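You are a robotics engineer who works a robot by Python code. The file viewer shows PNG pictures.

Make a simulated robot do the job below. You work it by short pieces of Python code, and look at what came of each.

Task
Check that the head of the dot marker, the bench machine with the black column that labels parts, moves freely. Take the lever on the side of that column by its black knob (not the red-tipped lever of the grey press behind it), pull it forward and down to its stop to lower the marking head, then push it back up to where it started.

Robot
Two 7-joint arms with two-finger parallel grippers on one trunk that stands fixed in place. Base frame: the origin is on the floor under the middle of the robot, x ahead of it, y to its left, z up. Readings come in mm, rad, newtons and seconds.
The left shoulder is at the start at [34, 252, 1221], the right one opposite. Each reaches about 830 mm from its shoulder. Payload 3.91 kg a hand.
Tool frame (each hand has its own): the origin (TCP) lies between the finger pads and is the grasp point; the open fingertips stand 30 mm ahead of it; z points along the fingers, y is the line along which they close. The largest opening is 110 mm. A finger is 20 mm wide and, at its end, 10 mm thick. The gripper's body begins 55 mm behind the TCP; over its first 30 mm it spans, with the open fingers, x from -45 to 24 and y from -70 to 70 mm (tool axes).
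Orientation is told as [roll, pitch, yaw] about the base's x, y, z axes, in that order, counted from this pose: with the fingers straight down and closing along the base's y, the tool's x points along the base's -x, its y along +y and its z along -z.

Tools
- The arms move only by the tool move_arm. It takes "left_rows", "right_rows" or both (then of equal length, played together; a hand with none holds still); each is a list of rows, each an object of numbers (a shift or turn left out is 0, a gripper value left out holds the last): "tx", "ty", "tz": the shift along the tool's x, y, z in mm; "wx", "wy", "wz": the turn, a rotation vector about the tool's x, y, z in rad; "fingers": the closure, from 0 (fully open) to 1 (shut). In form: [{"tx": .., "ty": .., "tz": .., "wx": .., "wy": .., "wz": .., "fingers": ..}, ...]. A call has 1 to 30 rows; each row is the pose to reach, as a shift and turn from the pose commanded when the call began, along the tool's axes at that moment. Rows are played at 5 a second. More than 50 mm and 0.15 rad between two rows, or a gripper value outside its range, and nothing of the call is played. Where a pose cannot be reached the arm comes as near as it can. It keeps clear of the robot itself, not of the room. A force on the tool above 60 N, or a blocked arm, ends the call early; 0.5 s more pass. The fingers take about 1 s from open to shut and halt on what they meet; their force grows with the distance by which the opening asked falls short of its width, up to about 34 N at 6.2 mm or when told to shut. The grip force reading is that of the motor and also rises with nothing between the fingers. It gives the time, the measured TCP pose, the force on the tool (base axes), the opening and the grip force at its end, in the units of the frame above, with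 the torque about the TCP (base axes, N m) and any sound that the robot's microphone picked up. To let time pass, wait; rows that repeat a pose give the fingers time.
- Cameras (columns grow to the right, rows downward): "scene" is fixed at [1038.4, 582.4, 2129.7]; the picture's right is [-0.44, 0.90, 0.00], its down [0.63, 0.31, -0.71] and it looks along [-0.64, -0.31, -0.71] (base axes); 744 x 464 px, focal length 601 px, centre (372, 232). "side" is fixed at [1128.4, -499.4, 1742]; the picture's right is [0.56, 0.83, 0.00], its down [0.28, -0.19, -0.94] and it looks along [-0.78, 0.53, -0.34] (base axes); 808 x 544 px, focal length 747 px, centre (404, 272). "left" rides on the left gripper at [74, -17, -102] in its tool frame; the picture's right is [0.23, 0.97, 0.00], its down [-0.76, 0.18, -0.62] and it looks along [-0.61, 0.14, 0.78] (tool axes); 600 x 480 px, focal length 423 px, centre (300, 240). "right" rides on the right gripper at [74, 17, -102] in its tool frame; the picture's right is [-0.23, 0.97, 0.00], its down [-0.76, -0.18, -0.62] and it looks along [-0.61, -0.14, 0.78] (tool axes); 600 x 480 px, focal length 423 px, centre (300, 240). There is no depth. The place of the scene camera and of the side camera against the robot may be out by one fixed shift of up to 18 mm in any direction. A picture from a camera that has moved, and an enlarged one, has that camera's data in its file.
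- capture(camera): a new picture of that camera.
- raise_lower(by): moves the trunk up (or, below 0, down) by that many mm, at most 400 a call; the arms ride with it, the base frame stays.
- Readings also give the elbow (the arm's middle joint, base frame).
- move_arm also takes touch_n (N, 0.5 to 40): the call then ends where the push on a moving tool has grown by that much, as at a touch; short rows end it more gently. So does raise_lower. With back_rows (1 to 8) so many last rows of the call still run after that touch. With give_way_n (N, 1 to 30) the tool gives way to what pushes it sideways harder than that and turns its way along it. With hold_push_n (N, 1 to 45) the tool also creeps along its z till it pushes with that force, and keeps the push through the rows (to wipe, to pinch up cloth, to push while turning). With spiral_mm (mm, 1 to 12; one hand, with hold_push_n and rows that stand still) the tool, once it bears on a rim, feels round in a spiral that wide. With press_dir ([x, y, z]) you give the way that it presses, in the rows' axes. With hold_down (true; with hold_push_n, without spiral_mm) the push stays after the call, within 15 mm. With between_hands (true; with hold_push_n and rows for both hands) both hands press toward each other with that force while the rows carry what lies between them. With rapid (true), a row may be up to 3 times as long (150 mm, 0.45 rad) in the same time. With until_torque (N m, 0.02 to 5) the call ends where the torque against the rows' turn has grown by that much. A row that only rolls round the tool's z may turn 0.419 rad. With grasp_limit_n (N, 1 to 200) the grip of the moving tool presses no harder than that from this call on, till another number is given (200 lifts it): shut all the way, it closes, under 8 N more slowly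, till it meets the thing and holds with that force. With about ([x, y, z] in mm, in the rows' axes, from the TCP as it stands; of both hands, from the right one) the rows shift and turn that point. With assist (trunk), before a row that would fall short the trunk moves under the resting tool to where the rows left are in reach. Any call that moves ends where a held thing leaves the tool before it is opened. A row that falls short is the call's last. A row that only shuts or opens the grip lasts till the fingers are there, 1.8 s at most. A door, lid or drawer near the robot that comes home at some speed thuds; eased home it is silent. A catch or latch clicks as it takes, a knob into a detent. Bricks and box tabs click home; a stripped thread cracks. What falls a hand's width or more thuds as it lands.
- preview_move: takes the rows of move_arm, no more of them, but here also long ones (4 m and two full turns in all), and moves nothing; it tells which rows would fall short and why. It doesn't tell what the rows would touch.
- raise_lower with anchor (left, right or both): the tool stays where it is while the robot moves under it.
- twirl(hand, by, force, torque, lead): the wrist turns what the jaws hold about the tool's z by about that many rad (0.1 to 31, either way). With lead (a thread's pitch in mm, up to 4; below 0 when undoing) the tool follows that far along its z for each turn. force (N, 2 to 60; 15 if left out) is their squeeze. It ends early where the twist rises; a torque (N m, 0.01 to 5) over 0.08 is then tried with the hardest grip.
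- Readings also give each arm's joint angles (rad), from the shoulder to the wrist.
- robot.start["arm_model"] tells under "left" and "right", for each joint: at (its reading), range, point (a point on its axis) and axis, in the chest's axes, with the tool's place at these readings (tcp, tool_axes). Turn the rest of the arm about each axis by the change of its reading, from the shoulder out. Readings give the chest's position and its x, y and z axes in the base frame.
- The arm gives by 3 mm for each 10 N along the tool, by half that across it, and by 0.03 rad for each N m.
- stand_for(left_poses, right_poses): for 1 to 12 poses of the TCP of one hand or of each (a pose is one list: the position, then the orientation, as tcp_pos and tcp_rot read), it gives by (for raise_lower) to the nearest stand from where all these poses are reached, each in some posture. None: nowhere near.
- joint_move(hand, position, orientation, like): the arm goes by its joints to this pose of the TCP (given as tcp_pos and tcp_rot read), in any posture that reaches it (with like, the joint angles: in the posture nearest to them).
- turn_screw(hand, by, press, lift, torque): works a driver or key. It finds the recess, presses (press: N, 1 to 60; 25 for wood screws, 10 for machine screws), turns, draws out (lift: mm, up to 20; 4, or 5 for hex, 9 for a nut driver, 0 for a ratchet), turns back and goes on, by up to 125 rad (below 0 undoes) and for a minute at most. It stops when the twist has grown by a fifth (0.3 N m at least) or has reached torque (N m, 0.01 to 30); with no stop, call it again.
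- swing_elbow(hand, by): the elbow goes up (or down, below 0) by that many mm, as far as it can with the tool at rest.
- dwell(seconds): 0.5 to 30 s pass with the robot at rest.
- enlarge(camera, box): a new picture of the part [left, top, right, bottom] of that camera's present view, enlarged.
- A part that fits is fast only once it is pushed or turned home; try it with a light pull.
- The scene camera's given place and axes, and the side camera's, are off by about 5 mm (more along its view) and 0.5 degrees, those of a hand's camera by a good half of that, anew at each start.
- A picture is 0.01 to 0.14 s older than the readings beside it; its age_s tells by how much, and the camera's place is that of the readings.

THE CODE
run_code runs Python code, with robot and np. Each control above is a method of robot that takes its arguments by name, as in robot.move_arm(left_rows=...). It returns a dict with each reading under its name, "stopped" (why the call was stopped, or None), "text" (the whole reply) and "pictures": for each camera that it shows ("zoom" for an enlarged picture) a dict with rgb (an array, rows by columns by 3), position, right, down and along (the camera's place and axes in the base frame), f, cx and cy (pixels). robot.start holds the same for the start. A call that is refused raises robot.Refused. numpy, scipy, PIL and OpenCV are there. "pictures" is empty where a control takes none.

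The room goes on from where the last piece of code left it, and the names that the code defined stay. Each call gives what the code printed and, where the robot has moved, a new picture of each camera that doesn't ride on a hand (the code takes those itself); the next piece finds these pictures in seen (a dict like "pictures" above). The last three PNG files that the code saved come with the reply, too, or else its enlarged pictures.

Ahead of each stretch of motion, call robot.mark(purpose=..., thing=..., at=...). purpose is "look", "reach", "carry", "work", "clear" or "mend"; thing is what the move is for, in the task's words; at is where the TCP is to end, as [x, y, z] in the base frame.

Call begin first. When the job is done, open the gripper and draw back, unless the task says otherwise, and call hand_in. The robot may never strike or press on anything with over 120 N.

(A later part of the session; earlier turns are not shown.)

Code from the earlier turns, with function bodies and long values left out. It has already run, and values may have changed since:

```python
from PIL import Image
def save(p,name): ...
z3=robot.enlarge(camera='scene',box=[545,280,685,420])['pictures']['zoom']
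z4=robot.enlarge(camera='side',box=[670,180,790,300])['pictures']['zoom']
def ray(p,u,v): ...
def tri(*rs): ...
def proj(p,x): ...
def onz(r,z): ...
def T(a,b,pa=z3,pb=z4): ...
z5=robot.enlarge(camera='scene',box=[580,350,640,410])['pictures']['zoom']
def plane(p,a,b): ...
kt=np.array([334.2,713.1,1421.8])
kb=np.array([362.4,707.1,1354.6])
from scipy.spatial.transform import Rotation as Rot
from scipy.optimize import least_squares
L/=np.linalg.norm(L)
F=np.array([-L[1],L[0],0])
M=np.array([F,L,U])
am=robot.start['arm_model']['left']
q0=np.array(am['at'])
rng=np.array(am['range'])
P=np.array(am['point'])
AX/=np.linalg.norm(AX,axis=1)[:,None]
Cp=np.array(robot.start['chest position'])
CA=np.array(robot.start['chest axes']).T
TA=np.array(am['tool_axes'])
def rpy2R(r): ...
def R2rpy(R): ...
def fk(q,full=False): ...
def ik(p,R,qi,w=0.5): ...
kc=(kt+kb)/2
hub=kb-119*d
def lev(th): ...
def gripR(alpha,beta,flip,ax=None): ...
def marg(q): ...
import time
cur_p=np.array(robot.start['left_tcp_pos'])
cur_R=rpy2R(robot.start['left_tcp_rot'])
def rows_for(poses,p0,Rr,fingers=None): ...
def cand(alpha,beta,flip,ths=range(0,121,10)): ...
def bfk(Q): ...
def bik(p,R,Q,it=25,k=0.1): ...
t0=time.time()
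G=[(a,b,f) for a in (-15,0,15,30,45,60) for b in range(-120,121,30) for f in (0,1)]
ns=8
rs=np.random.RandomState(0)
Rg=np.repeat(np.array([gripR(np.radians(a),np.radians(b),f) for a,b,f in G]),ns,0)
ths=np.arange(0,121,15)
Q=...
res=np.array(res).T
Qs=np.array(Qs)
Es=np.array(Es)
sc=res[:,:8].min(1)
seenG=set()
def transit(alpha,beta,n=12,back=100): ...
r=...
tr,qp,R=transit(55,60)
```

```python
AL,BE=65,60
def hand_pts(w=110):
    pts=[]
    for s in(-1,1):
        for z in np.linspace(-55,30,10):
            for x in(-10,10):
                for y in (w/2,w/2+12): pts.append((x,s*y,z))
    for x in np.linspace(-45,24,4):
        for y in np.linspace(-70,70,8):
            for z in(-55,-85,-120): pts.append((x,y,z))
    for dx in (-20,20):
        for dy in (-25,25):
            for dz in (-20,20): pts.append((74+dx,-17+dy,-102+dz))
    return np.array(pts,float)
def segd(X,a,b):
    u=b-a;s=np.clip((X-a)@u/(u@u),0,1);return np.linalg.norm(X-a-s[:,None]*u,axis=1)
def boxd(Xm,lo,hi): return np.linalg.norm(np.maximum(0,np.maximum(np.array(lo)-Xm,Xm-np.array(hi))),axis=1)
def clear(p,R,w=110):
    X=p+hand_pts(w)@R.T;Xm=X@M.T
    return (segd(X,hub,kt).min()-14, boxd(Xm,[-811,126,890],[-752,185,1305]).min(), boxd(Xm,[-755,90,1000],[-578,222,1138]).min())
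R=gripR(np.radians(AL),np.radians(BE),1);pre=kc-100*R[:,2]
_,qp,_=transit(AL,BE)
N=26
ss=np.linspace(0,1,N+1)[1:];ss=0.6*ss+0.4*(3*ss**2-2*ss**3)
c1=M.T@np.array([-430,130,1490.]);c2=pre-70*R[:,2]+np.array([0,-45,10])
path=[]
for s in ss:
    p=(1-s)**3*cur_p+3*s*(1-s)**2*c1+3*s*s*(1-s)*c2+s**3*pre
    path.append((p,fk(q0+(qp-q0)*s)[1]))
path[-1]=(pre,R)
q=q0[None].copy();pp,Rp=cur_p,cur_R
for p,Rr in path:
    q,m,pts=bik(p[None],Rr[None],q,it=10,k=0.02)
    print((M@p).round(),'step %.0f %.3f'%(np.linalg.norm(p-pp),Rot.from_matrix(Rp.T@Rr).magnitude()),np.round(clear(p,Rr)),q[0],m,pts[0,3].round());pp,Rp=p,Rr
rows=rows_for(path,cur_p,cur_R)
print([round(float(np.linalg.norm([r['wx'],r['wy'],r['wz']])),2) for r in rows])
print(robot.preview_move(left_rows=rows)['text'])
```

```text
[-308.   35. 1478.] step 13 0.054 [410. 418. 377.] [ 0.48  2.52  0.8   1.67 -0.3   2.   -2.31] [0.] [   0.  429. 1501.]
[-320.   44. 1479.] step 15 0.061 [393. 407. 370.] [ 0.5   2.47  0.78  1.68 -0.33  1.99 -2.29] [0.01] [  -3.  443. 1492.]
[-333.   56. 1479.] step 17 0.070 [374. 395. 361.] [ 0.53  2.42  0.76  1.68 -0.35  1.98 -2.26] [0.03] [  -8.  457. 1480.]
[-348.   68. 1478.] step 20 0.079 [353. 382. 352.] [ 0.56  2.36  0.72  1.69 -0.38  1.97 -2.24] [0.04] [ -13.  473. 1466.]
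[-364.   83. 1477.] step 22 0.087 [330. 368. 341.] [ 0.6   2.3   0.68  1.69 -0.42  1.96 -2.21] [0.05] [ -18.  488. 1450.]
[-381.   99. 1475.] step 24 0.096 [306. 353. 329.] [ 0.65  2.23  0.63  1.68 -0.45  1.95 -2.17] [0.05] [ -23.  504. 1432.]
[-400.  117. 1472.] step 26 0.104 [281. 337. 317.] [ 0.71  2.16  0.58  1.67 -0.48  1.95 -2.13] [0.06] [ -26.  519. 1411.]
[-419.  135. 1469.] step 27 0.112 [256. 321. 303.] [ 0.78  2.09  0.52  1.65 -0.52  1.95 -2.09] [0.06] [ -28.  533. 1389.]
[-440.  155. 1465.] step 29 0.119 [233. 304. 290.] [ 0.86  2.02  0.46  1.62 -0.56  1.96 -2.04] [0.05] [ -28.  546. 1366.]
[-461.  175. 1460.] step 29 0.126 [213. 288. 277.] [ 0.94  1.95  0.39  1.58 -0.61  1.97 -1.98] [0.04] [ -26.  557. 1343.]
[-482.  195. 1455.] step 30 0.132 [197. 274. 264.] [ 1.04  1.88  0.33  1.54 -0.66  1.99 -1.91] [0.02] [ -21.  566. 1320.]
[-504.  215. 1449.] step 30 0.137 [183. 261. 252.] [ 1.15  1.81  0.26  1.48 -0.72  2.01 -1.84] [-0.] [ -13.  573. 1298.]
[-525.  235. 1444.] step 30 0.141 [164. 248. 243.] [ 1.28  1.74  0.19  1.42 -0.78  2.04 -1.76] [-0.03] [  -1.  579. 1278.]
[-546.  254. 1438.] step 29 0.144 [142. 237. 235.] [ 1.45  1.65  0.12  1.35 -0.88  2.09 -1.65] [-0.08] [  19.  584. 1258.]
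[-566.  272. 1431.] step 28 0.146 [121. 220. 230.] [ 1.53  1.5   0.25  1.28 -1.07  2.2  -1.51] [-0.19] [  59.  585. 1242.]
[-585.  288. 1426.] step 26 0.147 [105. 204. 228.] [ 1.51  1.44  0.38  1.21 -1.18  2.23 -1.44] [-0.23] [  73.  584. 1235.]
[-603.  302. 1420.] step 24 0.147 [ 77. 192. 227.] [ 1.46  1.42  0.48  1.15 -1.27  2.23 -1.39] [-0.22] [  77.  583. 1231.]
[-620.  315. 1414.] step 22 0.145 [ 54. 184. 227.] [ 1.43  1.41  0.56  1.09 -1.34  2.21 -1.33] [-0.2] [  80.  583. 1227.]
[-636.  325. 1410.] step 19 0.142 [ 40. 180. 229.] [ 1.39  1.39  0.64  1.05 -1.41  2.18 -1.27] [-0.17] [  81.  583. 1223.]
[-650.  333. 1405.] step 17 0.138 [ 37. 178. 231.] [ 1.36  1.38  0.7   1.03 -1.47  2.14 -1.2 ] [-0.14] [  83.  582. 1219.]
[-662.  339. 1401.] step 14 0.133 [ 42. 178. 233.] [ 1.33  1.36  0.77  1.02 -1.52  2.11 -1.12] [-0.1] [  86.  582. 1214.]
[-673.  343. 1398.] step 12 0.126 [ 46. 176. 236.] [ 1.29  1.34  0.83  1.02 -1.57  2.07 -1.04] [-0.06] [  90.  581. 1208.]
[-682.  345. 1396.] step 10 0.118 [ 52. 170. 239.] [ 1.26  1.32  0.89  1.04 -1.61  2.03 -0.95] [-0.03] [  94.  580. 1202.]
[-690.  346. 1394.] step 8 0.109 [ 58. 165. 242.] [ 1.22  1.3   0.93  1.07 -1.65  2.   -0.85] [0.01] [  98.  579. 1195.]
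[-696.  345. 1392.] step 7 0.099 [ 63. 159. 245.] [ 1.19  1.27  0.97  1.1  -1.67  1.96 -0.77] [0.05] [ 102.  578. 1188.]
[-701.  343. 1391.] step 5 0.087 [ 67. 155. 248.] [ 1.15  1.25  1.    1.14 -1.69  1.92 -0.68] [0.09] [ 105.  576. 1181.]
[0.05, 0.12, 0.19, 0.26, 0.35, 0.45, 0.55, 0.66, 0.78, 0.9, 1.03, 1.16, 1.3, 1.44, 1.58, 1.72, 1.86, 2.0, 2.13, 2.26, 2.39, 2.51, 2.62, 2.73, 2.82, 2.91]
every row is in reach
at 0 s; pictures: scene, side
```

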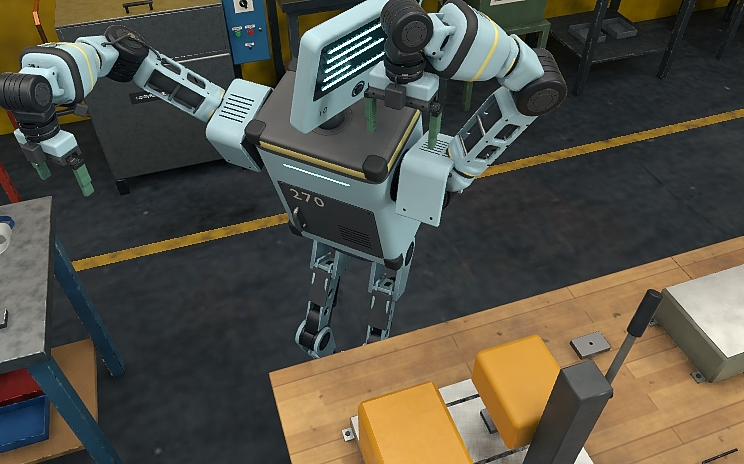

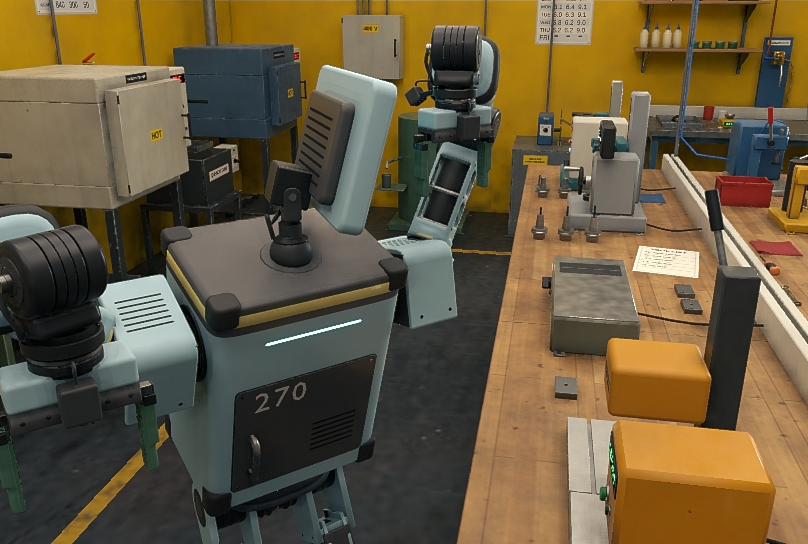

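```python
N=26
ss=np.linspace(0,1,N+1)[1:];ss=0.65*ss+0.35*(3*ss**2-2*ss**3)
path=[]
for s in ss:
    p,Rr=fk(q0+(qp-q0)*s)
    b=s**3*(1-s)/0.1055
    p=p+b*(38*F+14*L)+s*(pre-fk(qp)[0])
    path.append((p,Rr))
path[-1]=(pre,R)
pp,Rp=cur_p,cur_R
wid=[110-(110-72)*min(1,s*1.6) for s in ss]
for (p,Rr),s,w in zip(path,ss,wid):
    q,m,pts=bik(p[None],Rr[None],(q0+(qp-q0)*s)[None],it=10,k=0.0)
    print((M@p).round(),'step %.0f %.3f'%(np.linalg.norm(p-pp),Rot.from_matrix(Rp.T@Rr).magnitude()),np.round(clear(p,Rr,w)),q[0],m,pts[0,3].round());pp,Rp=p,Rr
rows=rows_for(path,cur_p,cur_R,[1-w/110 for w in wid])
print(robot.preview_move(left_rows=rows)['text'])
print(robot.preview_move(left_rows=rows_for(path[1::2]+cand(AL,BE,1)[1:],cur_p,cur_R))['text'])
```

```text
[-305.   27. 1480.] step 7 0.058 [417. 423. 381.] [ 0.45  2.53  0.83  1.66 -0.3   2.   -2.29] [0.01] [   7.  426. 1504.]
[-314.   27. 1485.] step 10 0.064 [408. 419. 380.] [ 0.43  2.49  0.85  1.64 -0.33  1.99 -2.24] [0.02] [  11.  435. 1498.]
[-323.   28. 1490.] step 11 0.072 [398. 413. 378.] [ 0.42  2.45  0.88  1.63 -0.36  1.97 -2.19] [0.03] [  16.  446. 1491.]
[-334.   30. 1496.] step 12 0.081 [387. 407. 376.] [ 0.4   2.41  0.91  1.61 -0.39  1.96 -2.13] [0.05] [  20.  456. 1484.]
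[-345.   33. 1501.] step 13 0.088 [375. 401. 374.] [ 0.39  2.37  0.94  1.59 -0.42  1.94 -2.07] [0.06] [  25.  468. 1475.]
[-357.   36. 1507.] step 14 0.096 [361. 394. 372.] [ 0.37  2.32  0.97  1.57 -0.45  1.93 -2.01] [0.08] [  29.  479. 1465.]
[-370.   41. 1513.] step 15 0.104 [347. 387. 370.] [ 0.36  2.27  1.    1.55 -0.49  1.91 -1.94] [0.1] [  33.  490. 1454.]
[-384.   48. 1519.] step 16 0.111 [332. 380. 368.] [ 0.34  2.22  1.04  1.53 -0.53  1.89 -1.87] [0.11] [  37.  502. 1442.]
[-399.   55. 1524.] step 17 0.118 [317. 371. 366.] [ 0.32  2.17  1.07  1.52 -0.56  1.88 -1.79] [0.13] [  40.  513. 1429.]
[-414.   65. 1528.] step 19 0.124 [301. 361. 364.] [ 0.31  2.11  1.11  1.5  -0.6   1.86 -1.71] [0.15] [  42.  524. 1414.]
[-430.   76. 1532.] step 20 0.130 [285. 350. 362.] [ 0.29  2.05  1.15  1.49 -0.64  1.84 -1.63] [0.16] [  44.  534. 1399.]
[-447.   89. 1534.] step 21 0.134 [270. 338. 359.] [ 0.28  2.    1.19  1.47 -0.68  1.83 -1.55] [0.18] [  45.  544. 1382.]
[-464.  104. 1534.] step 23 0.138 [255. 326. 355.] [ 0.27  1.94  1.23  1.46 -0.72  1.81 -1.46] [0.19] [  46.  553. 1365.]
[-482.  120. 1533.] step 24 0.141 [241. 315. 351.] [ 0.25  1.88  1.27  1.45 -0.77  1.8  -1.37] [0.21] [  47.  561. 1347.]
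[-500.  138. 1530.] step 26 0.143 [226. 304. 346.] [ 0.24  1.82  1.31  1.44 -0.81  1.79 -1.29] [0.22] [  46.  568. 1328.]
[-519.  157. 1525.] step 27 0.144 [206. 294. 340.] [ 0.22  1.76  1.36  1.43 -0.86  1.78 -1.21] [0.23] [  46.  574. 1309.]
[-538.  177. 1518.] step 28 0.144 [181. 282. 329.] [ 0.21  1.7   1.4   1.41 -0.9   1.77 -1.13] [0.24] [  45.  578. 1290.]
[-557.  198. 1509.] step 30 0.143 [153. 266. 317.] [ 0.19  1.64  1.44  1.4  -0.95  1.76 -1.06] [0.25] [  43.  582. 1272.]
[-576.  219. 1498.] step 30 0.141 [124. 244. 305.] [ 0.17  1.59  1.48  1.38 -1.    1.75 -0.99] [0.26] [  41.  584. 1255.]
[-595.  239. 1485.] step 31 0.137 [102. 221. 295.] [ 0.14  1.54  1.52  1.36 -1.04  1.74 -0.93] [0.27] [  38.  586. 1238.]
[-614.  260. 1471.] step 31 0.132 [ 83. 202. 285.] [ 0.11  1.49  1.55  1.33 -1.08  1.72 -0.88] [0.28] [  35.  586. 1223.]
[-633.  279. 1455.] step 31 0.127 [ 52. 185. 276.] [ 0.09  1.45  1.58  1.3  -1.12  1.7  -0.83] [0.3] [  32.  586. 1210.]
[-651.  298. 1439.] step 31 0.120 [ 29. 174. 268.] [ 0.06  1.42  1.6   1.26 -1.15  1.68 -0.8 ] [0.33] [  28.  586. 1199.]
[-669.  315. 1423.] step 29 0.112 [ 28. 167. 261.] [ 0.03  1.39  1.62  1.23 -1.17  1.65 -0.77] [0.35] [  25.  585. 1190.]
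[-686.  330. 1407.] step 28 0.103 [ 37. 159. 255.] [ 0.01  1.36  1.63  1.18 -1.19  1.62 -0.74] [0.38] [  22.  584. 1183.]
[-701.  343. 1391.] step 26 0.093 [ 55. 153. 250.] [-0.01  1.35  1.63  1.14 -1.2   1.59 -0.72] [0.41] [  19.  583. 1177.]
every row is in reach
left hand would fall short: row 26 (row 26: joint 6, 7 at its end (1 is at the shoulder); short by 15.0 mm and 0.087 rad; another posture of the arm reaches the last pose; with assist the robot looks for a place from which the rows are in reach)
at 0 s; pictures: scene, side
```

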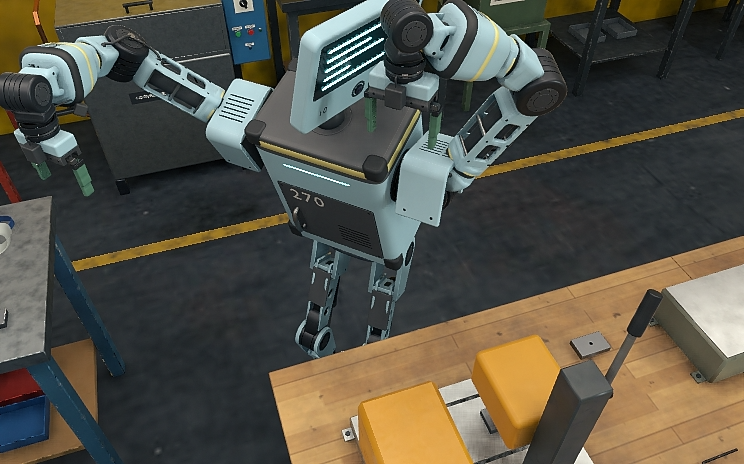

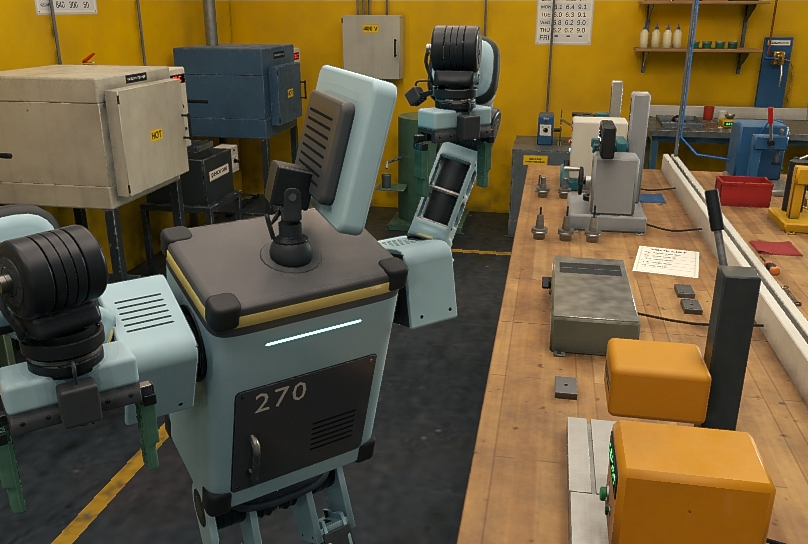

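```python
path=[]
for s in ss:
    p,Rr=fk(q0+(qp-q0)*s)
    b=s**3*(1-s)/0.1055;b2=s**8*(1-s)/0.0433
    p=p+b*(25*F+14*L)+b2*(30*F+22*L)+s*(pre-fk(qp)[0])
    path.append((p,Rr))
path[-1]=(pre,R)
cl=min(clear(p,Rr,w)[0] for (p,Rr),w in zip(path,wid))
st=max(np.linalg.norm(path[i+1][0]-path[i][0]) for i in range(N-1))
rows=rows_for(path,cur_p,cur_R,[1-w/110 for w in wid])
pv=robot.preview_move(left_rows=rows)['text']
print(cl,st,pv)
def state(r):
    global cur_p,cur_R
    print({k:v for k,v in r.items() if k.startswith('left') or k in('stopped','time_s','chest position') or 'sound' in k})
    return np.array(r['left_tcp_pos']),rpy2R(r['left_tcp_rot'])
if cl>45 and st<48 and 'every row' in pv:
    robot.mark(purpose='reach',thing="black knob of the dot marker's lever",at=[float(v) for v in pre])
    r=robot.move_arm(left_rows=rows)
    print(r['text'])
    cmd_p,cmd_R=pre.copy(),R.copy()
    h1=robot.capture(camera='left')['pictures']['left'];save(h1,'l.png')
```

```text
50.84503809932637 31.668030476901773 every row is in reach
time_s: 6.0
left_tcp_pos: [253.2, 738.1, 1390.8]
left_tcp_rot: [-0.903, 1.524, 1.949]
left_ft_force: [1.0, 0.9, 0.0]
left_wrist_torque: [0.02, -0.02, 0.03]
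left_width: 72.1
left_grasp_force: 0.0
left_joint angles: [1.939, 1.944, -0.96, 1.154, -0.593, 1.285, -0.962]
left_elbow: [-66.6, 570.1, 1230.0]
right_tcp_pos: [451.3, -409.5, 1323.2]
right_tcp_rot: [0.001, -0.002, -0.002]
right_ft_force: [-0.2, 0.3, 0.3]
right_wrist_torque: [0.0, 0.01, -0.03]
right_width: 110.2
right_grasp_force: 0.1
right_joint angles: [-0.155, 2.344, 0.691, 1.377, 2.236, -1.775, 0.311]
right_elbow: [158.3, -478.8, 1432.6]
left joints allow a turn about the tool's z of: [2.094, -4.712]
trunk travel left (down, up): [-475.0, 39.0]
chest position: [14.9, -0.1, 1224.7]
chest axes: [[0.9597, 0.0, -0.281], [0.0, 1.0, 0.0001], [0.281, -0.0001, 0.9597]]
at 6 s; pictures: scene, side, l.png
```

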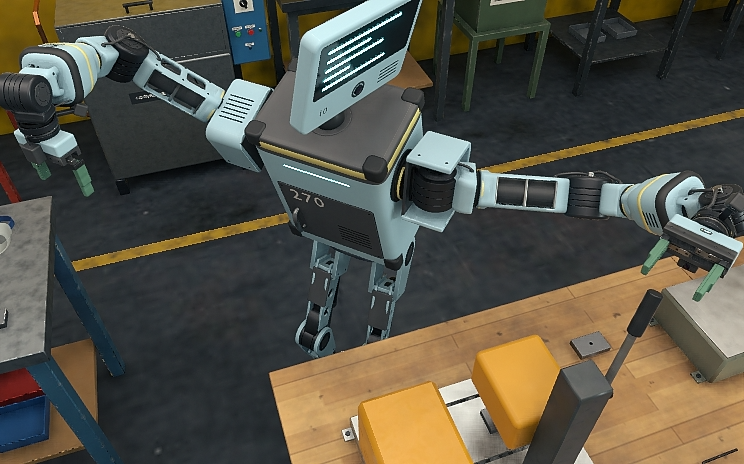

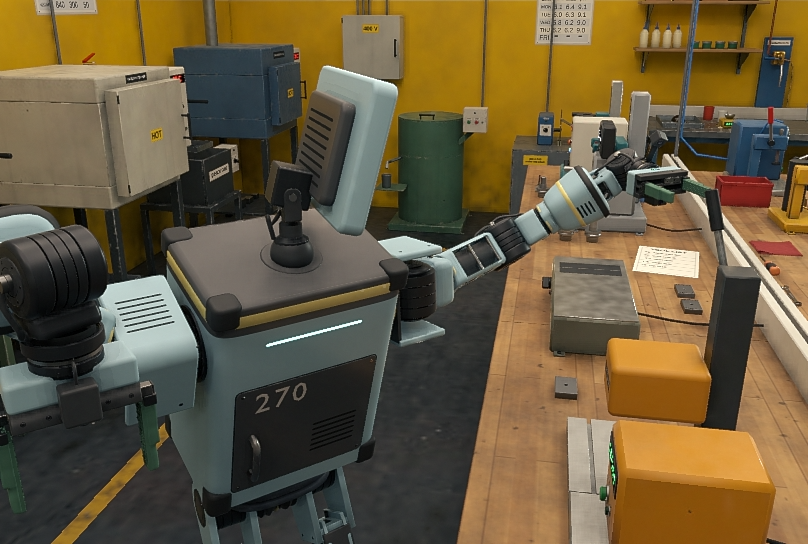

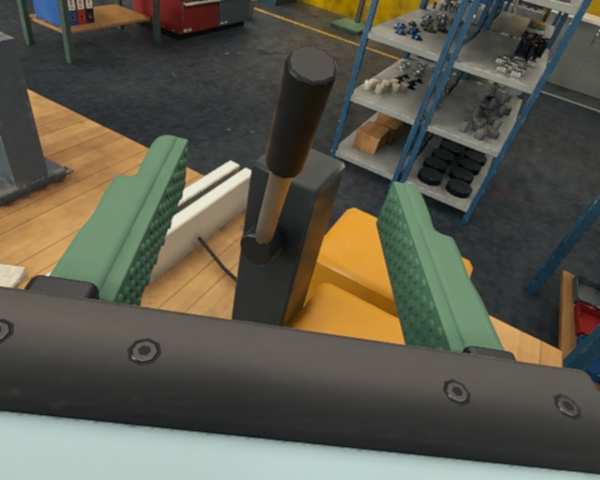

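```python
hz=robot.enlarge(camera='left',box=[170,30,430,290])['pictures']['zoom'];save(hz,'l.png')
hz2=robot.enlarge(camera='left',box=[215,190,315,290])['pictures']['zoom'];save(hz2,'l2.png')
sz=robot.enlarge(camera='scene',box=[620,220,744,340])['pictures']['zoom'];save(sz,'z1.png')
for n,p in [('kt',kt),('kb',kb),('hub',hub),('B',[402.1,663.8,1304.8]),('C',[442.9,703.7,1304.8]),('A',[443,622.3,1304.2])]: print(n,proj(hz,p),proj(hz2,p))
print(hz['rgb'].shape,hz['f'],hz2['f'])
```

```text
kt [335.08   3.09] [ 559.21 -760.03]
kb [275.46 211.72] [ 404.19 -217.56]
hub [226.85 382.61] [277.8  226.77]
B [332.04 277.1 ] [551.31 -47.56]
C [213.16 221.31] [ 242.21 -192.62]
A [389.31 227.96] [ 700.21 -175.33]
(480, 600, 3) 781.4 2031.7
at 6 s; pictures: l.png, l2.png, z1.png
```

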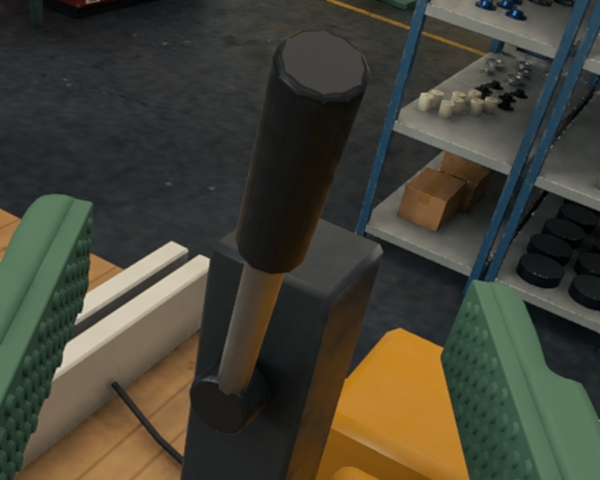

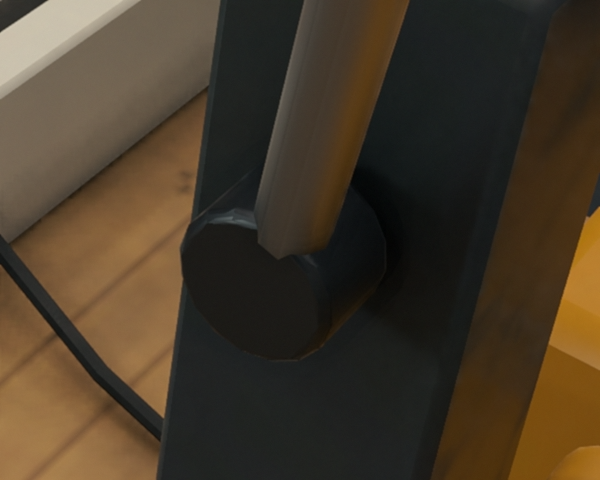

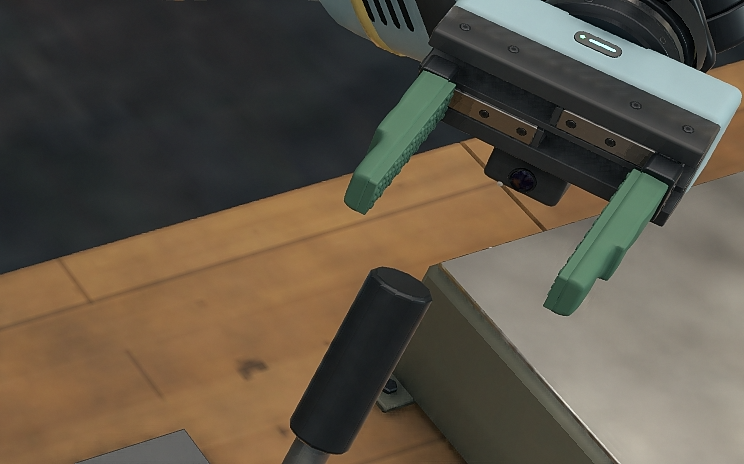

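```python
dz=robot.enlarge(camera='side',box=[625,150,745,250])['pictures']['zoom'];save(dz,'z2.png')
tp=np.array(r['left_tcp_pos']);tR=rpy2R(r['left_tcp_rot'])
print(Rot.from_matrix(tR.T@R).as_rotvec(),tp-pre)
for s in(-1,1):
    x=tp+tR@np.array([0,s*(36+5),30]);print(s,x,proj(sz,x),proj(dz,x),proj(h1,x))
print(proj(sz,kt),proj(dz,kt))
im=np.asarray(hz2['rgb']).astype(float);im=255*(im/255)**0.5
Image.fromarray(im.astype(np.uint8)).save('l2.png')
```

```text
[-0. -0. -0.] [ 0.61 -0.83 -0.41]
-1 [ 293.66  768.81 1391.44] [533.63 315.94] [525.3  255.08] [184.61 143.49]
1 [ 270.22  690.29 1388.42] [338.65 216.32] [326.49 280.7 ] [409.6  190.32]
[400.23 291.19] [541.49 214.  ]
at 6 s; pictures: z2.png, l2.png
```

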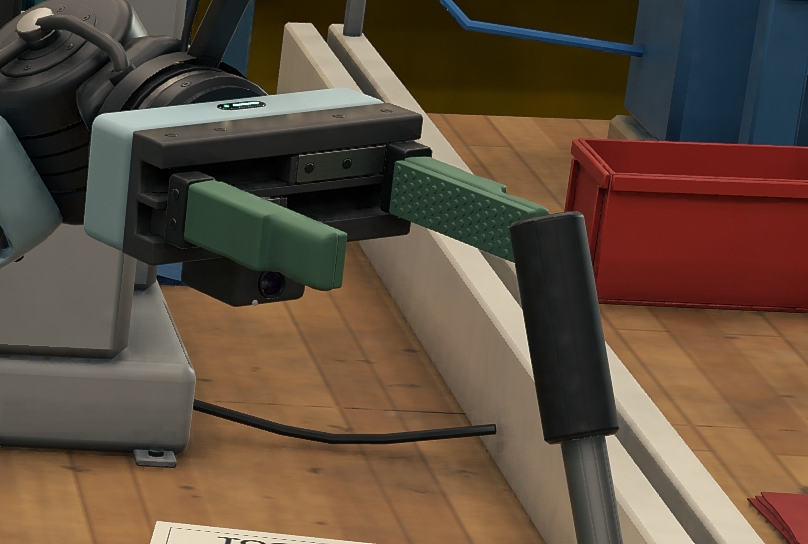

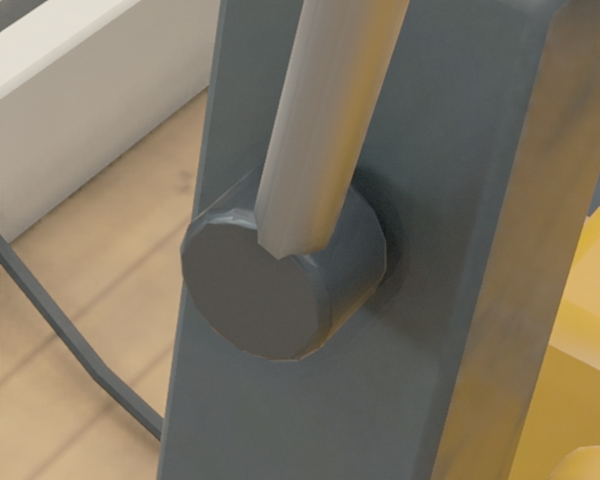

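```python
tips={s:tp+tR@np.array([0,s*(36+4.5),30]) for s in(-1,1)}
obs=[('kt',z3,'sc',(505,45)),('kt',z4,'sd',(369,47)),('kt',hz,'h',(321,65)),
('kb',z3,'sc',(436,174)),('kb',z4,'sd',(398,225)),('kb',hz,'h',(274,243)),
('A',z3,'sc',(192,296)),('A',z4,'sd',(433,441)),('A',hz,'h',(383,250)),
('B',z3,'sc',(298,264)),('B',z4,'sd',(402,388)),('B',hz,'h',(331,299)),
('C',z3,'sc',(367,366)),('C',z4,'sd',(556,396)),('C',hz,'h',(213,247)),
('t1',sz,'sc',(358,195)),('t-1',sz,'sc',(560,299)),('t1',dz,'sd',(337,261))]
names=['kt','kb','A','B','C']
x0=np.r_[kt,kb,[443,622.3,1304.2],[402.1,663.8,1304.8],[442.9,703.7,1304.8],np.zeros(3),np.zeros(18)]
def camadj(p,c,x):
    i={'sc':0,'sd':1,'h':2}[c];e=x[18+6*i:24+6*i];Rr=Rot.from_rotvec(e[3:]).as_matrix()
    q=dict(p);q['position']=np.array(p['position'])+e[:3]+(x[15:18] if c!='h' else 0)
    for k in('right','down','along'): q[k]=Rr@np.array(p[k])
    return q
def resid(x):
    pts={n:x[3*i:3*i+3] for i,n in enumerate(names)};pts['t1']=tips[1];pts['t-1']=tips[-1]
    out=[]
    for n,p,c,uv in obs:
        q=camadj(p,c,x);dist=np.linalg.norm(pts[n]-q['position'])
        out+=list((proj(q,pts[n])-uv)*dist/p['f']/1.0)
    out+=list(x[15:18]/12)
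    for i,sg in enumerate((1,1,.55)):
        e=x[18+6*i:24+6*i];out+=list(e[:3]/(3.5*sg))+list(e[3:]/(0.006*sg))
    return np.array(out)
s=least_squares(resid,x0,x_scale=np.r_[np.ones(18),np.tile([1,1,1,.002,.002,.002],3)]);xs=s.x
pts={n:xs[3*i:3*i+3] for i,n in enumerate(names)}
for n in names: print(n,pts[n],M@pts[n])
print(xs[15:],resid(xs)[:36])
kt2,kb2=pts['kt'],pts['kb'];d2=(kt2-kb2)/np.linalg.norm(kt2-kb2);print(M@d2,np.linalg.norm(kt2-kb2))
hq=camadj(hz2,'h',xs);o,dd=ray(hq,254,290)
lface=(M@pts['B'])[1]
for off in(14,18,20,22,26,30):
    x=o+dd*((lface+off-o@L)/(dd@L));print(off,M@x,'dia',np.linalg.norm(x-o)*146/hq['f'])
o,dd=ray(hq,313,240);x=o+dd*((lface-o@L)/(dd@L));print('inner',M@x)
o5,d5=ray(camadj(z5,'sc',xs),396,362)
for z in (1250,1240,1230,1220): print(z,M@onz((o5,d5),z))
for sx in (100,110,120,130): print(sx,M@(kb2-sx*d2))
```

```text
kt [ 335.09  709.39 1411.85] [-738.71  264.25 1411.85]
kb [ 363.61  702.5  1346.35] [-753.99  239.21 1346.35]
A [ 442.74  619.18 1295.97] [-750.96  124.34 1295.97]
B [ 402.71  659.41 1297.06] [-751.14  181.09 1297.06]
C [ 442.52  699.64 1296.45] [-807.73  181.35 1296.45]
[ -8.67   1.74 -17.08  -1.02  -0.09  -2.56  -0.    -0.     0.     0.28   0.23   1.1    0.     0.    -0.    -0.09  -2.41   2.96  -0.    -0.    -0.  ] [ 1.02  0.83 -0.5   0.59  1.14 -0.6   0.01  0.08 -0.09 -0.02 -0.01 -0.04 -0.07  0.78 -0.27 -0.66  0.22  0.24 -0.48 -0.47  0.16 -0.05 -0.65  0.1   0.24 -0.97  0.49  0.91 -0.02 -0.26  0.61  0.86 -1.27
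 -0.97  0.23 -0.88]
[0.21 0.35 0.91] 71.77660233307714
14 [-785.71  195.09 1226.31] dia 26.120712279410945
18 [-783.71  199.09 1230.32] dia 25.68922284134802
20 [-782.7   201.09 1232.32] dia 25.473478122316553
22 [-781.7   203.09 1234.32] dia 25.257733403285084
26 [-779.7   207.09 1238.33] dia 24.826243965222158
30 [-777.7   211.09 1242.33] dia 24.39475452715922
inner [-782.71  181.09 1230.66]
1250 [-799.1   201.49 1250.  ]
1240 [-795.14  207.5  1240.  ]
1230 [-791.17  213.5  1230.  ]
1220 [-787.2   219.51 1220.  ]
100 [-775.28  204.31 1255.08]
110 [-777.41  200.82 1245.95]
120 [-779.54  197.33 1236.83]
130 [-781.66  193.84 1227.7 ]
at 6 s; pictures: none, as the robot has not moved
```

```python
d2=M.T@np.array([0.215,0.345,0.914]);d2/=np.linalg.norm(d2)
kc2=(kt2+kb2)/2
hub2=M.T@np.array([-780.5,197,1235.])
Rg0=gripR(np.radians(AL),np.radians(BE),1,d2)
print(kc2,cmd_R.T@(kc2-cmd_p),Rot.from_matrix(cmd_R.T@Rg0).as_rotvec())
dl=kc2-cmd_p;al=Rg0[:,2]*(dl@Rg0[:,2]);lat=dl-al
fr=[.12,.32,.54,.74,.9,1]
poses=[(cmd_p+al*f+lat*min(1,f*1.7),Rg0) for f in fr]
fing=[.36,.39,.43,.47,.51,.55]
arc=[(hub2+lev(np.radians(t))@(kc2-hub2),lev(np.radians(t))@Rg0) for t in range(6,121,6)]
pv=robot.preview_move(left_rows=rows_for(poses+arc,cmd_p,cmd_R))['text'];print(pv)
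```

```text
[ 349.35  705.95 1379.1 ] [ -8.9    3.99 102.48] [-0.    0.01 -0.  ]
left hand would fall short: row 22, 23, 24, 25, 26 (row 22: joint 1, 7 at its end (1 is at the shoulder); short by 4.0 mm and 0.017 rad; another posture of the arm reaches the last pose; with assist the robot looks for a place from which the rows are in reach)
at 6 s; pictures: scene, side
```

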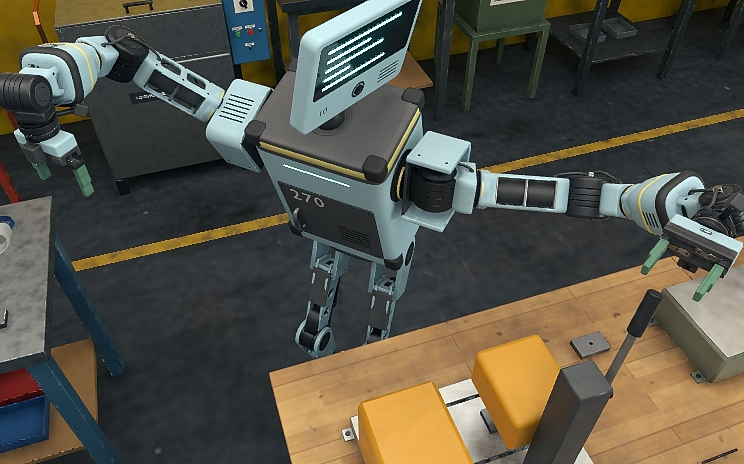

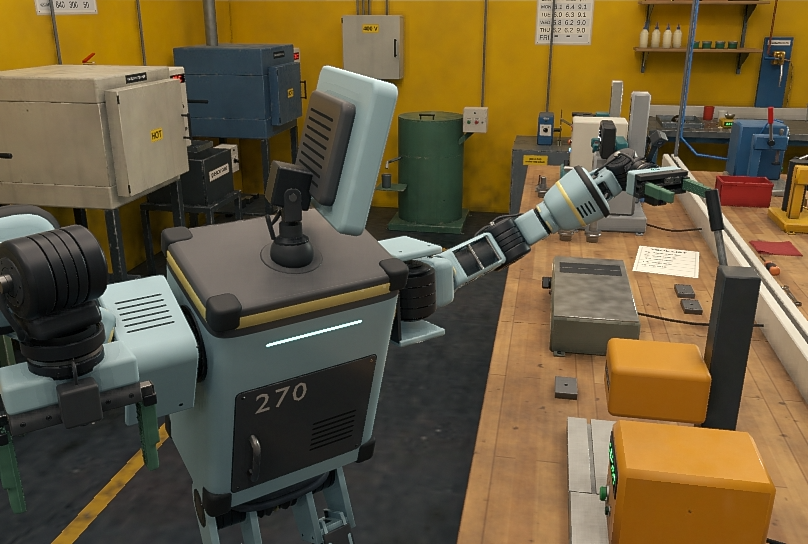

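```python
def plan(a,b):
    Rg=gripR(np.radians(a),np.radians(b),1,d2)
    dl=kc2-cmd_p;al=cmd_R[:,2]*(dl@cmd_R[:,2]);lat=dl-al
    rv=Rot.from_matrix(cmd_R.T@Rg).as_rotvec()
    poses=[(cmd_p+al*f+lat*min(1,f*1.7),cmd_R@Rot.from_rotvec(rv*min(1,f*1.2)).as_matrix()) for f in fr]
    arc=[(hub2+lev(np.radians(t))@(kc2-hub2),lev(np.radians(t))@Rg) for t in range(6,133,6)]
    return Rg,poses,arc
for a,b in [(65,70),(65,78),(75,70),(55,70),(75,60),(55,60),(65,48),(75,80),(50,75)]:
    Rg,poses,arc=plan(a,b)
    print(a,b,robot.preview_move(left_rows=rows_for(poses+arc,cmd_p,cmd_R))['text'][:170])
```

```text
65 70 left hand would fall short: row 23, 24, 25, 26, 27, 28 (row 23: joint 1, 7 at its end (1 is at the shoulder); short by 17.0 mm and 0.105 rad; another posture of the arm r
65 78 left hand would fall short: row 23, 24, 25, 26, 27, 28 (row 23: joint 1, 7 at its end (1 is at the shoulder); short by 15.0 mm and 0.105 rad; another posture of the arm r
75 70 left hand would fall short: row 22, 23, 24, 25, 26, 27, 28 (row 22: joint 1, 7 at its end (1 is at the shoulder); short by 10.0 mm and 0.052 rad; the last pose is in reac
55 70 left hand would fall short: row 23, 24, 25, 26, 27, 28 (row 23: joint 1, 7 at its end (1 is at the shoulder); short by 10.0 mm and 0.07 rad; another posture of the arm re
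75 60 left hand would fall short: row 22, 23, 24, 25, 26, 27, 28 (row 22: joint 1, 7 at its end (1 is at the shoulder); short by 13.0 mm and 0.087 rad; no clear posture reaches
55 60 left hand would fall short: row 23, 24, 25, 26, 27, 28 (row 23: joint 1, 7 at its end (1 is at the shoulder); short by 12.0 mm and 0.07 rad; another posture of the arm re
65 48 left hand would fall short: row 22, 23, 24, 25, 26, 27, 28 (row 22: joint 1, 7 at its end (1 is at the shoulder); short by 7.0 mm and 0.052 rad; the last pose is in reach
75 80 left hand would fall short: row 22, 23, 24, 25, 26, 27, 28 (row 22: joint 1, 7 at its end (1 is at the shoulder); short by 6.0 mm and 0.035 rad; another posture of the ar
50 75 left hand would fall short: row 23, 24, 25, 26, 27, 28 (row 23: joint 1, 7 at its end (1 is at the shoulder); short by 7.0 mm and 0.052 rad; another posture of the arm re
at 6 s; pictures: scene, side
```

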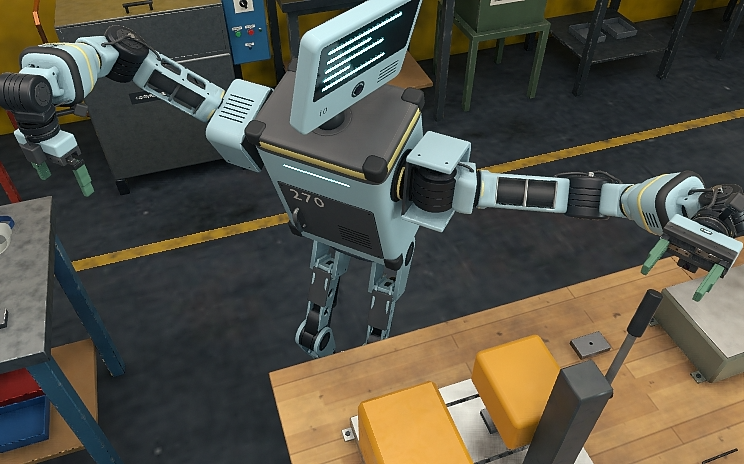

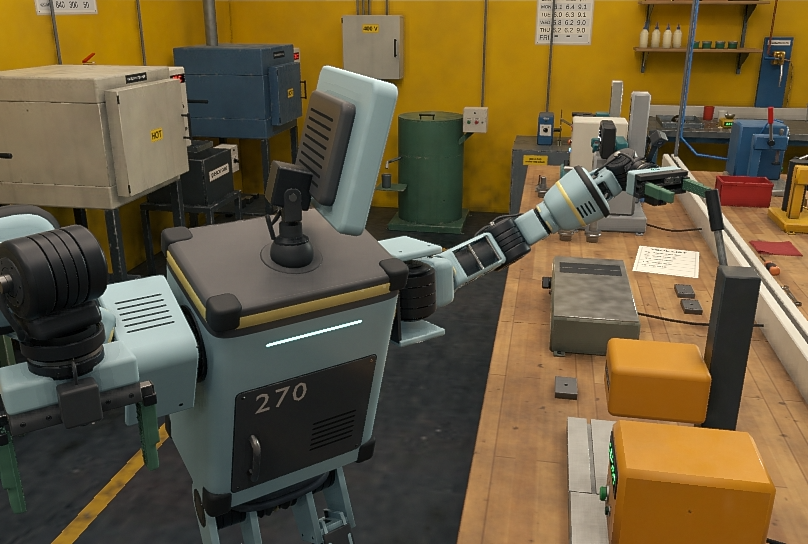

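```python
AL2,BE2=58,66
Rg0,poses,arc=plan(AL2,BE2)
q=np.array(r['left_joint angles'])[None]
print(fk(q[0])[0],tp)
for i,(p,Rr) in enumerate(poses+arc):
    q,m,pp=bik(p[None],Rr[None],q,it=10,k=0.01)
    if i%2: print((i-5)*6,q[0],m,(M@pp[0,3]).round(),(M@pp[0,5]).round(),np.round(clear(p,Rr,27)[1:]))
print(robot.preview_move(left_rows=rows_for(poses+arc,cmd_p,cmd_R))['text'][:170])
```

```text
[ 252.33  738.21 1389.86] [ 253.2  738.1 1390.8]
-24 [ 1.9   1.89 -0.94  1.15 -0.63  1.29 -0.96] [0.68] [-374.  440. 1234.] [-631.  484. 1399.] [123. 233.]
-12 [ 1.84  1.8  -0.88  1.13 -0.69  1.3  -0.96] [0.71] [-399.  424. 1239.] [-658.  448. 1405.] [ 86. 216.]
0 [ 1.81  1.74 -0.86  1.12 -0.73  1.28 -0.95] [0.73] [-413.  413. 1241.] [-672.  425. 1407.] [ 68. 209.]
12 [ 1.9   1.91 -1.07  1.34 -0.54  1.1  -1.2 ] [0.66] [-370.  443. 1230.] [-639.  425. 1381.] [ 69. 183.]
24 [ 2.04  2.02 -1.24  1.51 -0.45  0.98 -1.45] [0.55] [-339.  459. 1207.] [-612.  425. 1348.] [ 73. 154.]
36 [ 2.19  2.11 -1.4   1.63 -0.39  0.93 -1.71] [0.46] [-317.  465. 1176.] [-592.  425. 1310.] [ 79. 125.]
48 [ 2.35  2.18 -1.55  1.7  -0.35  0.93 -1.99] [0.38] [-303.  463. 1141.] [-581.  425. 1270.] [87. 98.]
60 [ 2.49  2.25 -1.68  1.72 -0.32  0.97 -2.26] [0.32] [-295.  455. 1107.] [-578.  425. 1227.] [99. 75.]
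72 [ 2.62  2.29 -1.81  1.7  -0.3   1.06 -2.54] [0.27] [-295.  442. 1077.] [-584.  425. 1185.] [109.  60.]
84 [ 2.74  2.31 -1.92  1.62 -0.3   1.18 -2.8 ] [0.2] [-304.  426. 1054.] [-598.  425. 1146.] [108.  49.]
96 [ 2.88  2.31 -2.02  1.49 -0.32  1.33 -3.04] [-0.04] [-322.  407. 1037.] [-621.  425. 1110.] [99. 29.]
108 [ 3.04  2.29 -2.13  1.32 -0.36  1.51 -3.27] [-0.26] [-349.  386. 1029.] [-651.  425. 1079.] [85.  4.]
120 [ 3.22  2.24 -2.24  1.1  -0.42  1.7  -3.5 ] [-0.5] [-384.  363. 1033.] [-686.  425. 1056.] [67.  0.]
132 [ 3.48  2.15 -2.42  0.77 -0.5   1.93 -3.77] [-0.77] [-430.  337. 1057.] [-725.  425. 1040.] [48.  0.]
left hand would fall short: row 23, 24, 25, 26, 27, 28 (row 23: joint 1, 7 at its end (1 is at the shoulder); short by 13.0 mm and 0.087 rad; another posture of the arm r
at 6 s; pictures: scene, side
```

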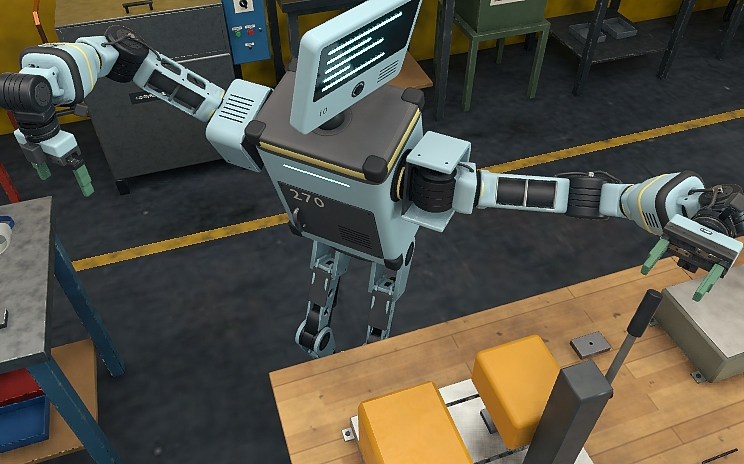

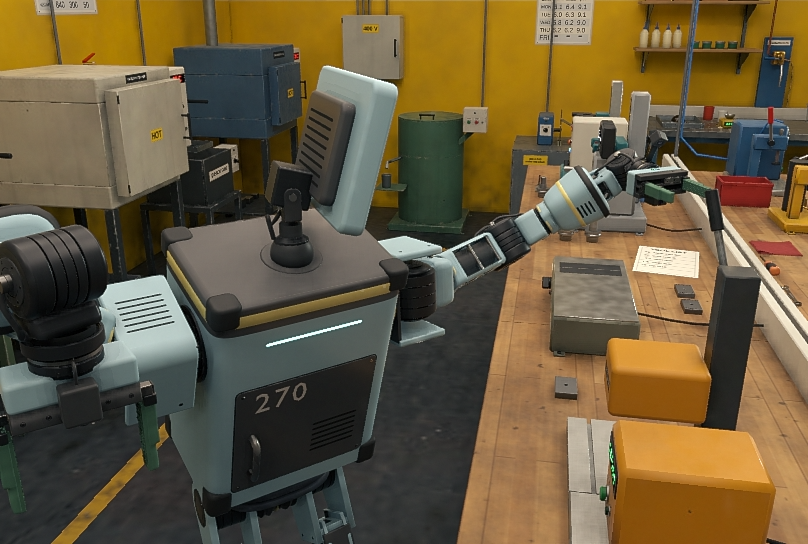

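```python
ref_scene=robot.enlarge(camera='scene',box=[500,270,744,464])['pictures']['zoom']
ref_side=robot.enlarge(camera='side',box=[580,170,808,450])['pictures']['zoom']
robot.mark(purpose='reach',thing="black knob of the dot marker's lever",at=[float(v) for v in kc2])
rows=rows_for(poses+[poses[-1]],cmd_p,cmd_R,fing+[1.0])
r=robot.move_arm(left_rows=rows)
print(r['text'])
cmd_p,cmd_R=kc2.copy(),Rg0.copy()
h2=robot.capture(camera='left')['pictures']['left'];save(h2,'l.png')
z=robot.enlarge(camera='side',box=[625,150,785,290])['pictures']['zoom'];save(z,'z2.png')
```

```text
time_s: 8.2
left_tcp_pos: [347.7, 704.9, 1377.7]
left_tcp_rot: [-0.477, 1.41, 2.274]
left_ft_force: [0.2, 0.0, -0.2]
left_wrist_torque: [0.08, -0.03, -0.02]
left_width: 23.5
left_grasp_force: 33.9
left_joint angles: [1.82, 1.754, -0.873, 1.131, -0.709, 1.274, -0.956]
left_elbow: [-2.8, 582.9, 1240.2]
right_tcp_pos: [451.6, -409.2, 1323.2]
right_tcp_rot: [0.001, 0.0, -0.002]
right_ft_force: [0.4, 0.5, -0.4]
right_wrist_torque: [0.01, -0.04, 0.0]
right_width: 110.2
right_grasp_force: 0.1
right_joint angles: [-0.155, 2.344, 0.691, 1.377, 2.236, -1.775, 0.311]
right_elbow: [158.3, -478.8, 1432.6]
left joints allow a turn about the tool's z of: [2.094, -4.712]
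trunk travel left (down, up): [-475.0, 39.0]
chest position: [16.1, -0.2, 1225.1]
chest axes: [[0.9597, 0.0, -0.2812], [0.0, 1.0, -0.0001], [0.2812, 0.0001, 0.9597]]
at 8 s; pictures: scene, side, l.png, z2.png
```

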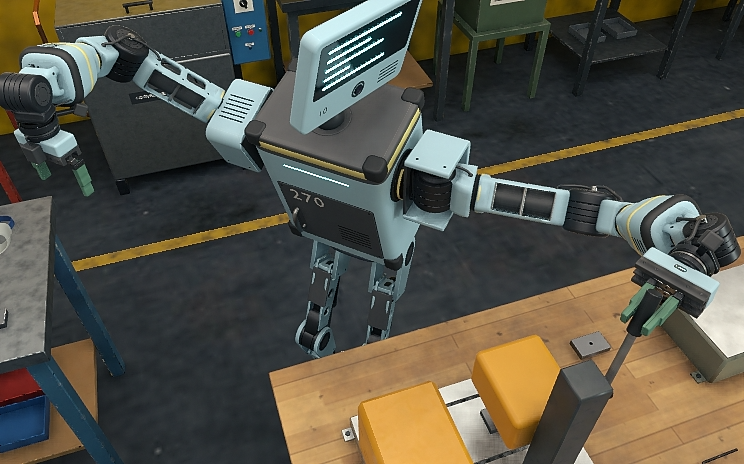

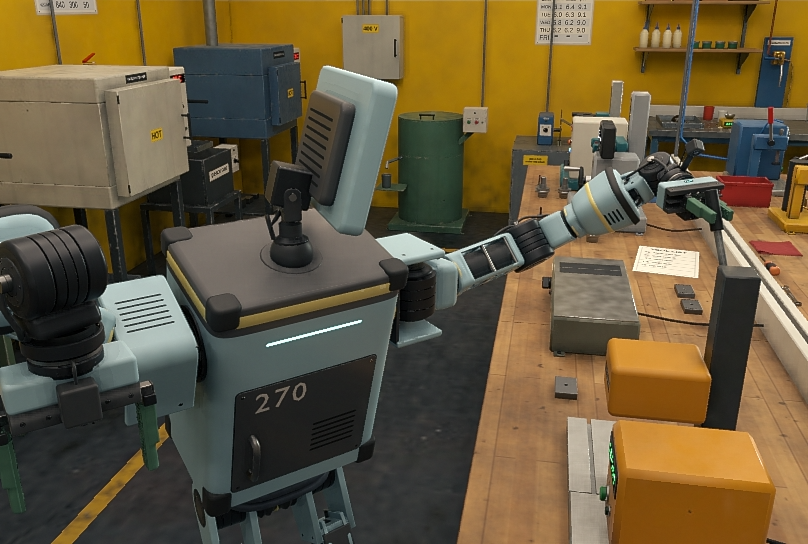

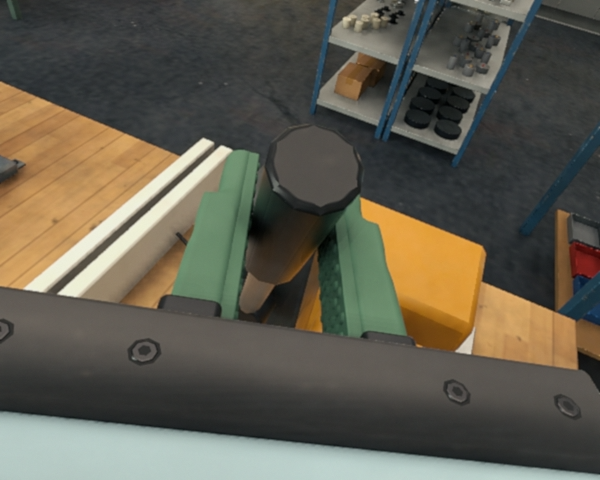

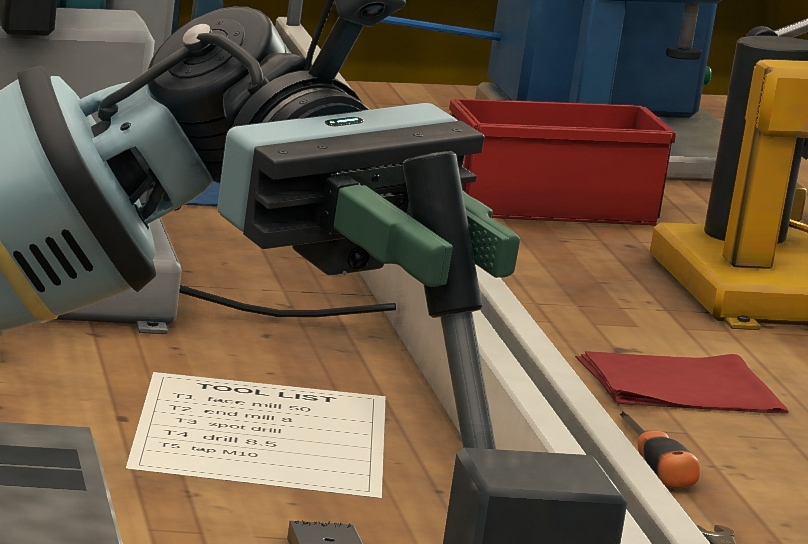

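```python
def arcpose(t):
    Rl=lev(np.radians(t));return hub2+Rl@(kc2-hub2),Rl@Rg0
g_p=np.array(r['left_tcp_pos']);g_R=rpy2R(r['left_tcp_rot'])
def report(r):
    p=np.array(r['left_tcp_pos']);Rr=rpy2R(r['left_tcp_rot'])
    v=M@(p-hub2);v0=M@(g_p-hub2)
    th=np.degrees(np.arctan2(v[0],v[2])-np.arctan2(v0[0],v0[2]))
    rad=np.array([v[0],0,v[2]]);rr=np.linalg.norm(rad);rad/=rr;tan=np.array([rad[2],0,-rad[0]])
    f=M@np.array(r['left_ft_force'])
    print('stopped',r['stopped'],'| t',r['time_s'],'angle %.1f radius %.1f l %.1f'%(th,rr,v[1]),'handrot',np.degrees(M@Rot.from_matrix(Rr@g_R.T).as_rotvec()),'F tan %.1f rad %.1f lat %.1f'%(f@tan,f@rad,f[1]),'T',M@np.array(r['left_wrist_torque']),'w',r['left_width'],r['left_joint angles'],r['left_elbow'])
    return th
report(r)
robot.mark(purpose='work',thing="dot marker's lever: pull forward and down to its stop",at=[float(v) for v in arcpose(90)[0]])
r=robot.move_arm(left_rows=rows_for([arcpose(t) for t in np.arange(3,91,3)],cmd_p,cmd_R),touch_n=16)
print(r['text']);th=report(r)
h3=robot.capture(camera='left')['pictures']['left'];save(h3,'l.png')
z=robot.enlarge(camera='side',box=[580,170,808,450])['pictures']['zoom'];save(z,'z2.png')
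```

```text
stopped None | t 8.2 angle 0.0 radius 147.2 l 55.2 handrot [0. 0. 0.] F tan -0.1 rad -0.2 lat -0.1 T [-0.04 -0.08 -0.02] w 23.5 [1.82, 1.754, -0.873, 1.131, -0.709, 1.274, -0.956] [-2.8, 582.9, 1240.2]
time_s: 15.2
left_tcp_pos: [278.8, 633.3, 1278.9]
left_tcp_rot: [-1.876, 0.507, 0.98]
left_ft_force: [7.0, 6.1, 0.0]
left_wrist_torque: [0.25, 0.1, -0.04]
left_width: 23.5
left_grasp_force: 34.0
left_joint angles: [2.543, 2.243, -1.695, 1.716, -0.374, 0.977, -2.222]
left_elbow: [-108.4, 531.9, 1101.9]
right_tcp_pos: [451.5, -407.7, 1323.1]
right_tcp_rot: [0.001, 0.0, -0.002]
right_ft_force: [0.1, 0.1, -0.4]
right_wrist_torque: [0.03, -0.01, 0.02]
right_width: 110.2
right_grasp_force: 0.0
right_joint angles: [-0.162, 2.344, 0.689, 1.377, 2.234, -1.772, 0.309]
right_elbow: [162.0, -480.2, 1432.5]
left joints allow a turn about the tool's z of: [1.047, -6.283]
trunk travel left (down, up): [-476.0, 38.0]
chest position: [14.9, 1.1, 1227.3]
chest axes: [[0.9608, -0.0002, -0.2771], [0.0, 1.0, -0.0008], [0.2771, 0.0008, 0.9608]]
stopped in row 21 (left hand): the force on the tool changed by as much as was asked; the commanded pose now lies on the row's line, as far along as the tool got
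stopped stopped in row 21 (left hand): the force on the tool changed by as much as was asked; the commanded pose now lies on the row's line, as far along as the tool got | t 15.2 angle 57.9 radius 142.3 l 53.3 handrot [ -0.26 -59.79   0.64] F tan -2.9 rad -8.8 lat -0.6 T [-0.25 -0.11 -0.04] w 23.5 [2.543, 2.243, -1.695, 1.716, -0.374, 0.977, -2.222] [-108.4, 531.9, 1101.9]
at 15 s; pictures: scene, side, l.png, z2.png
```

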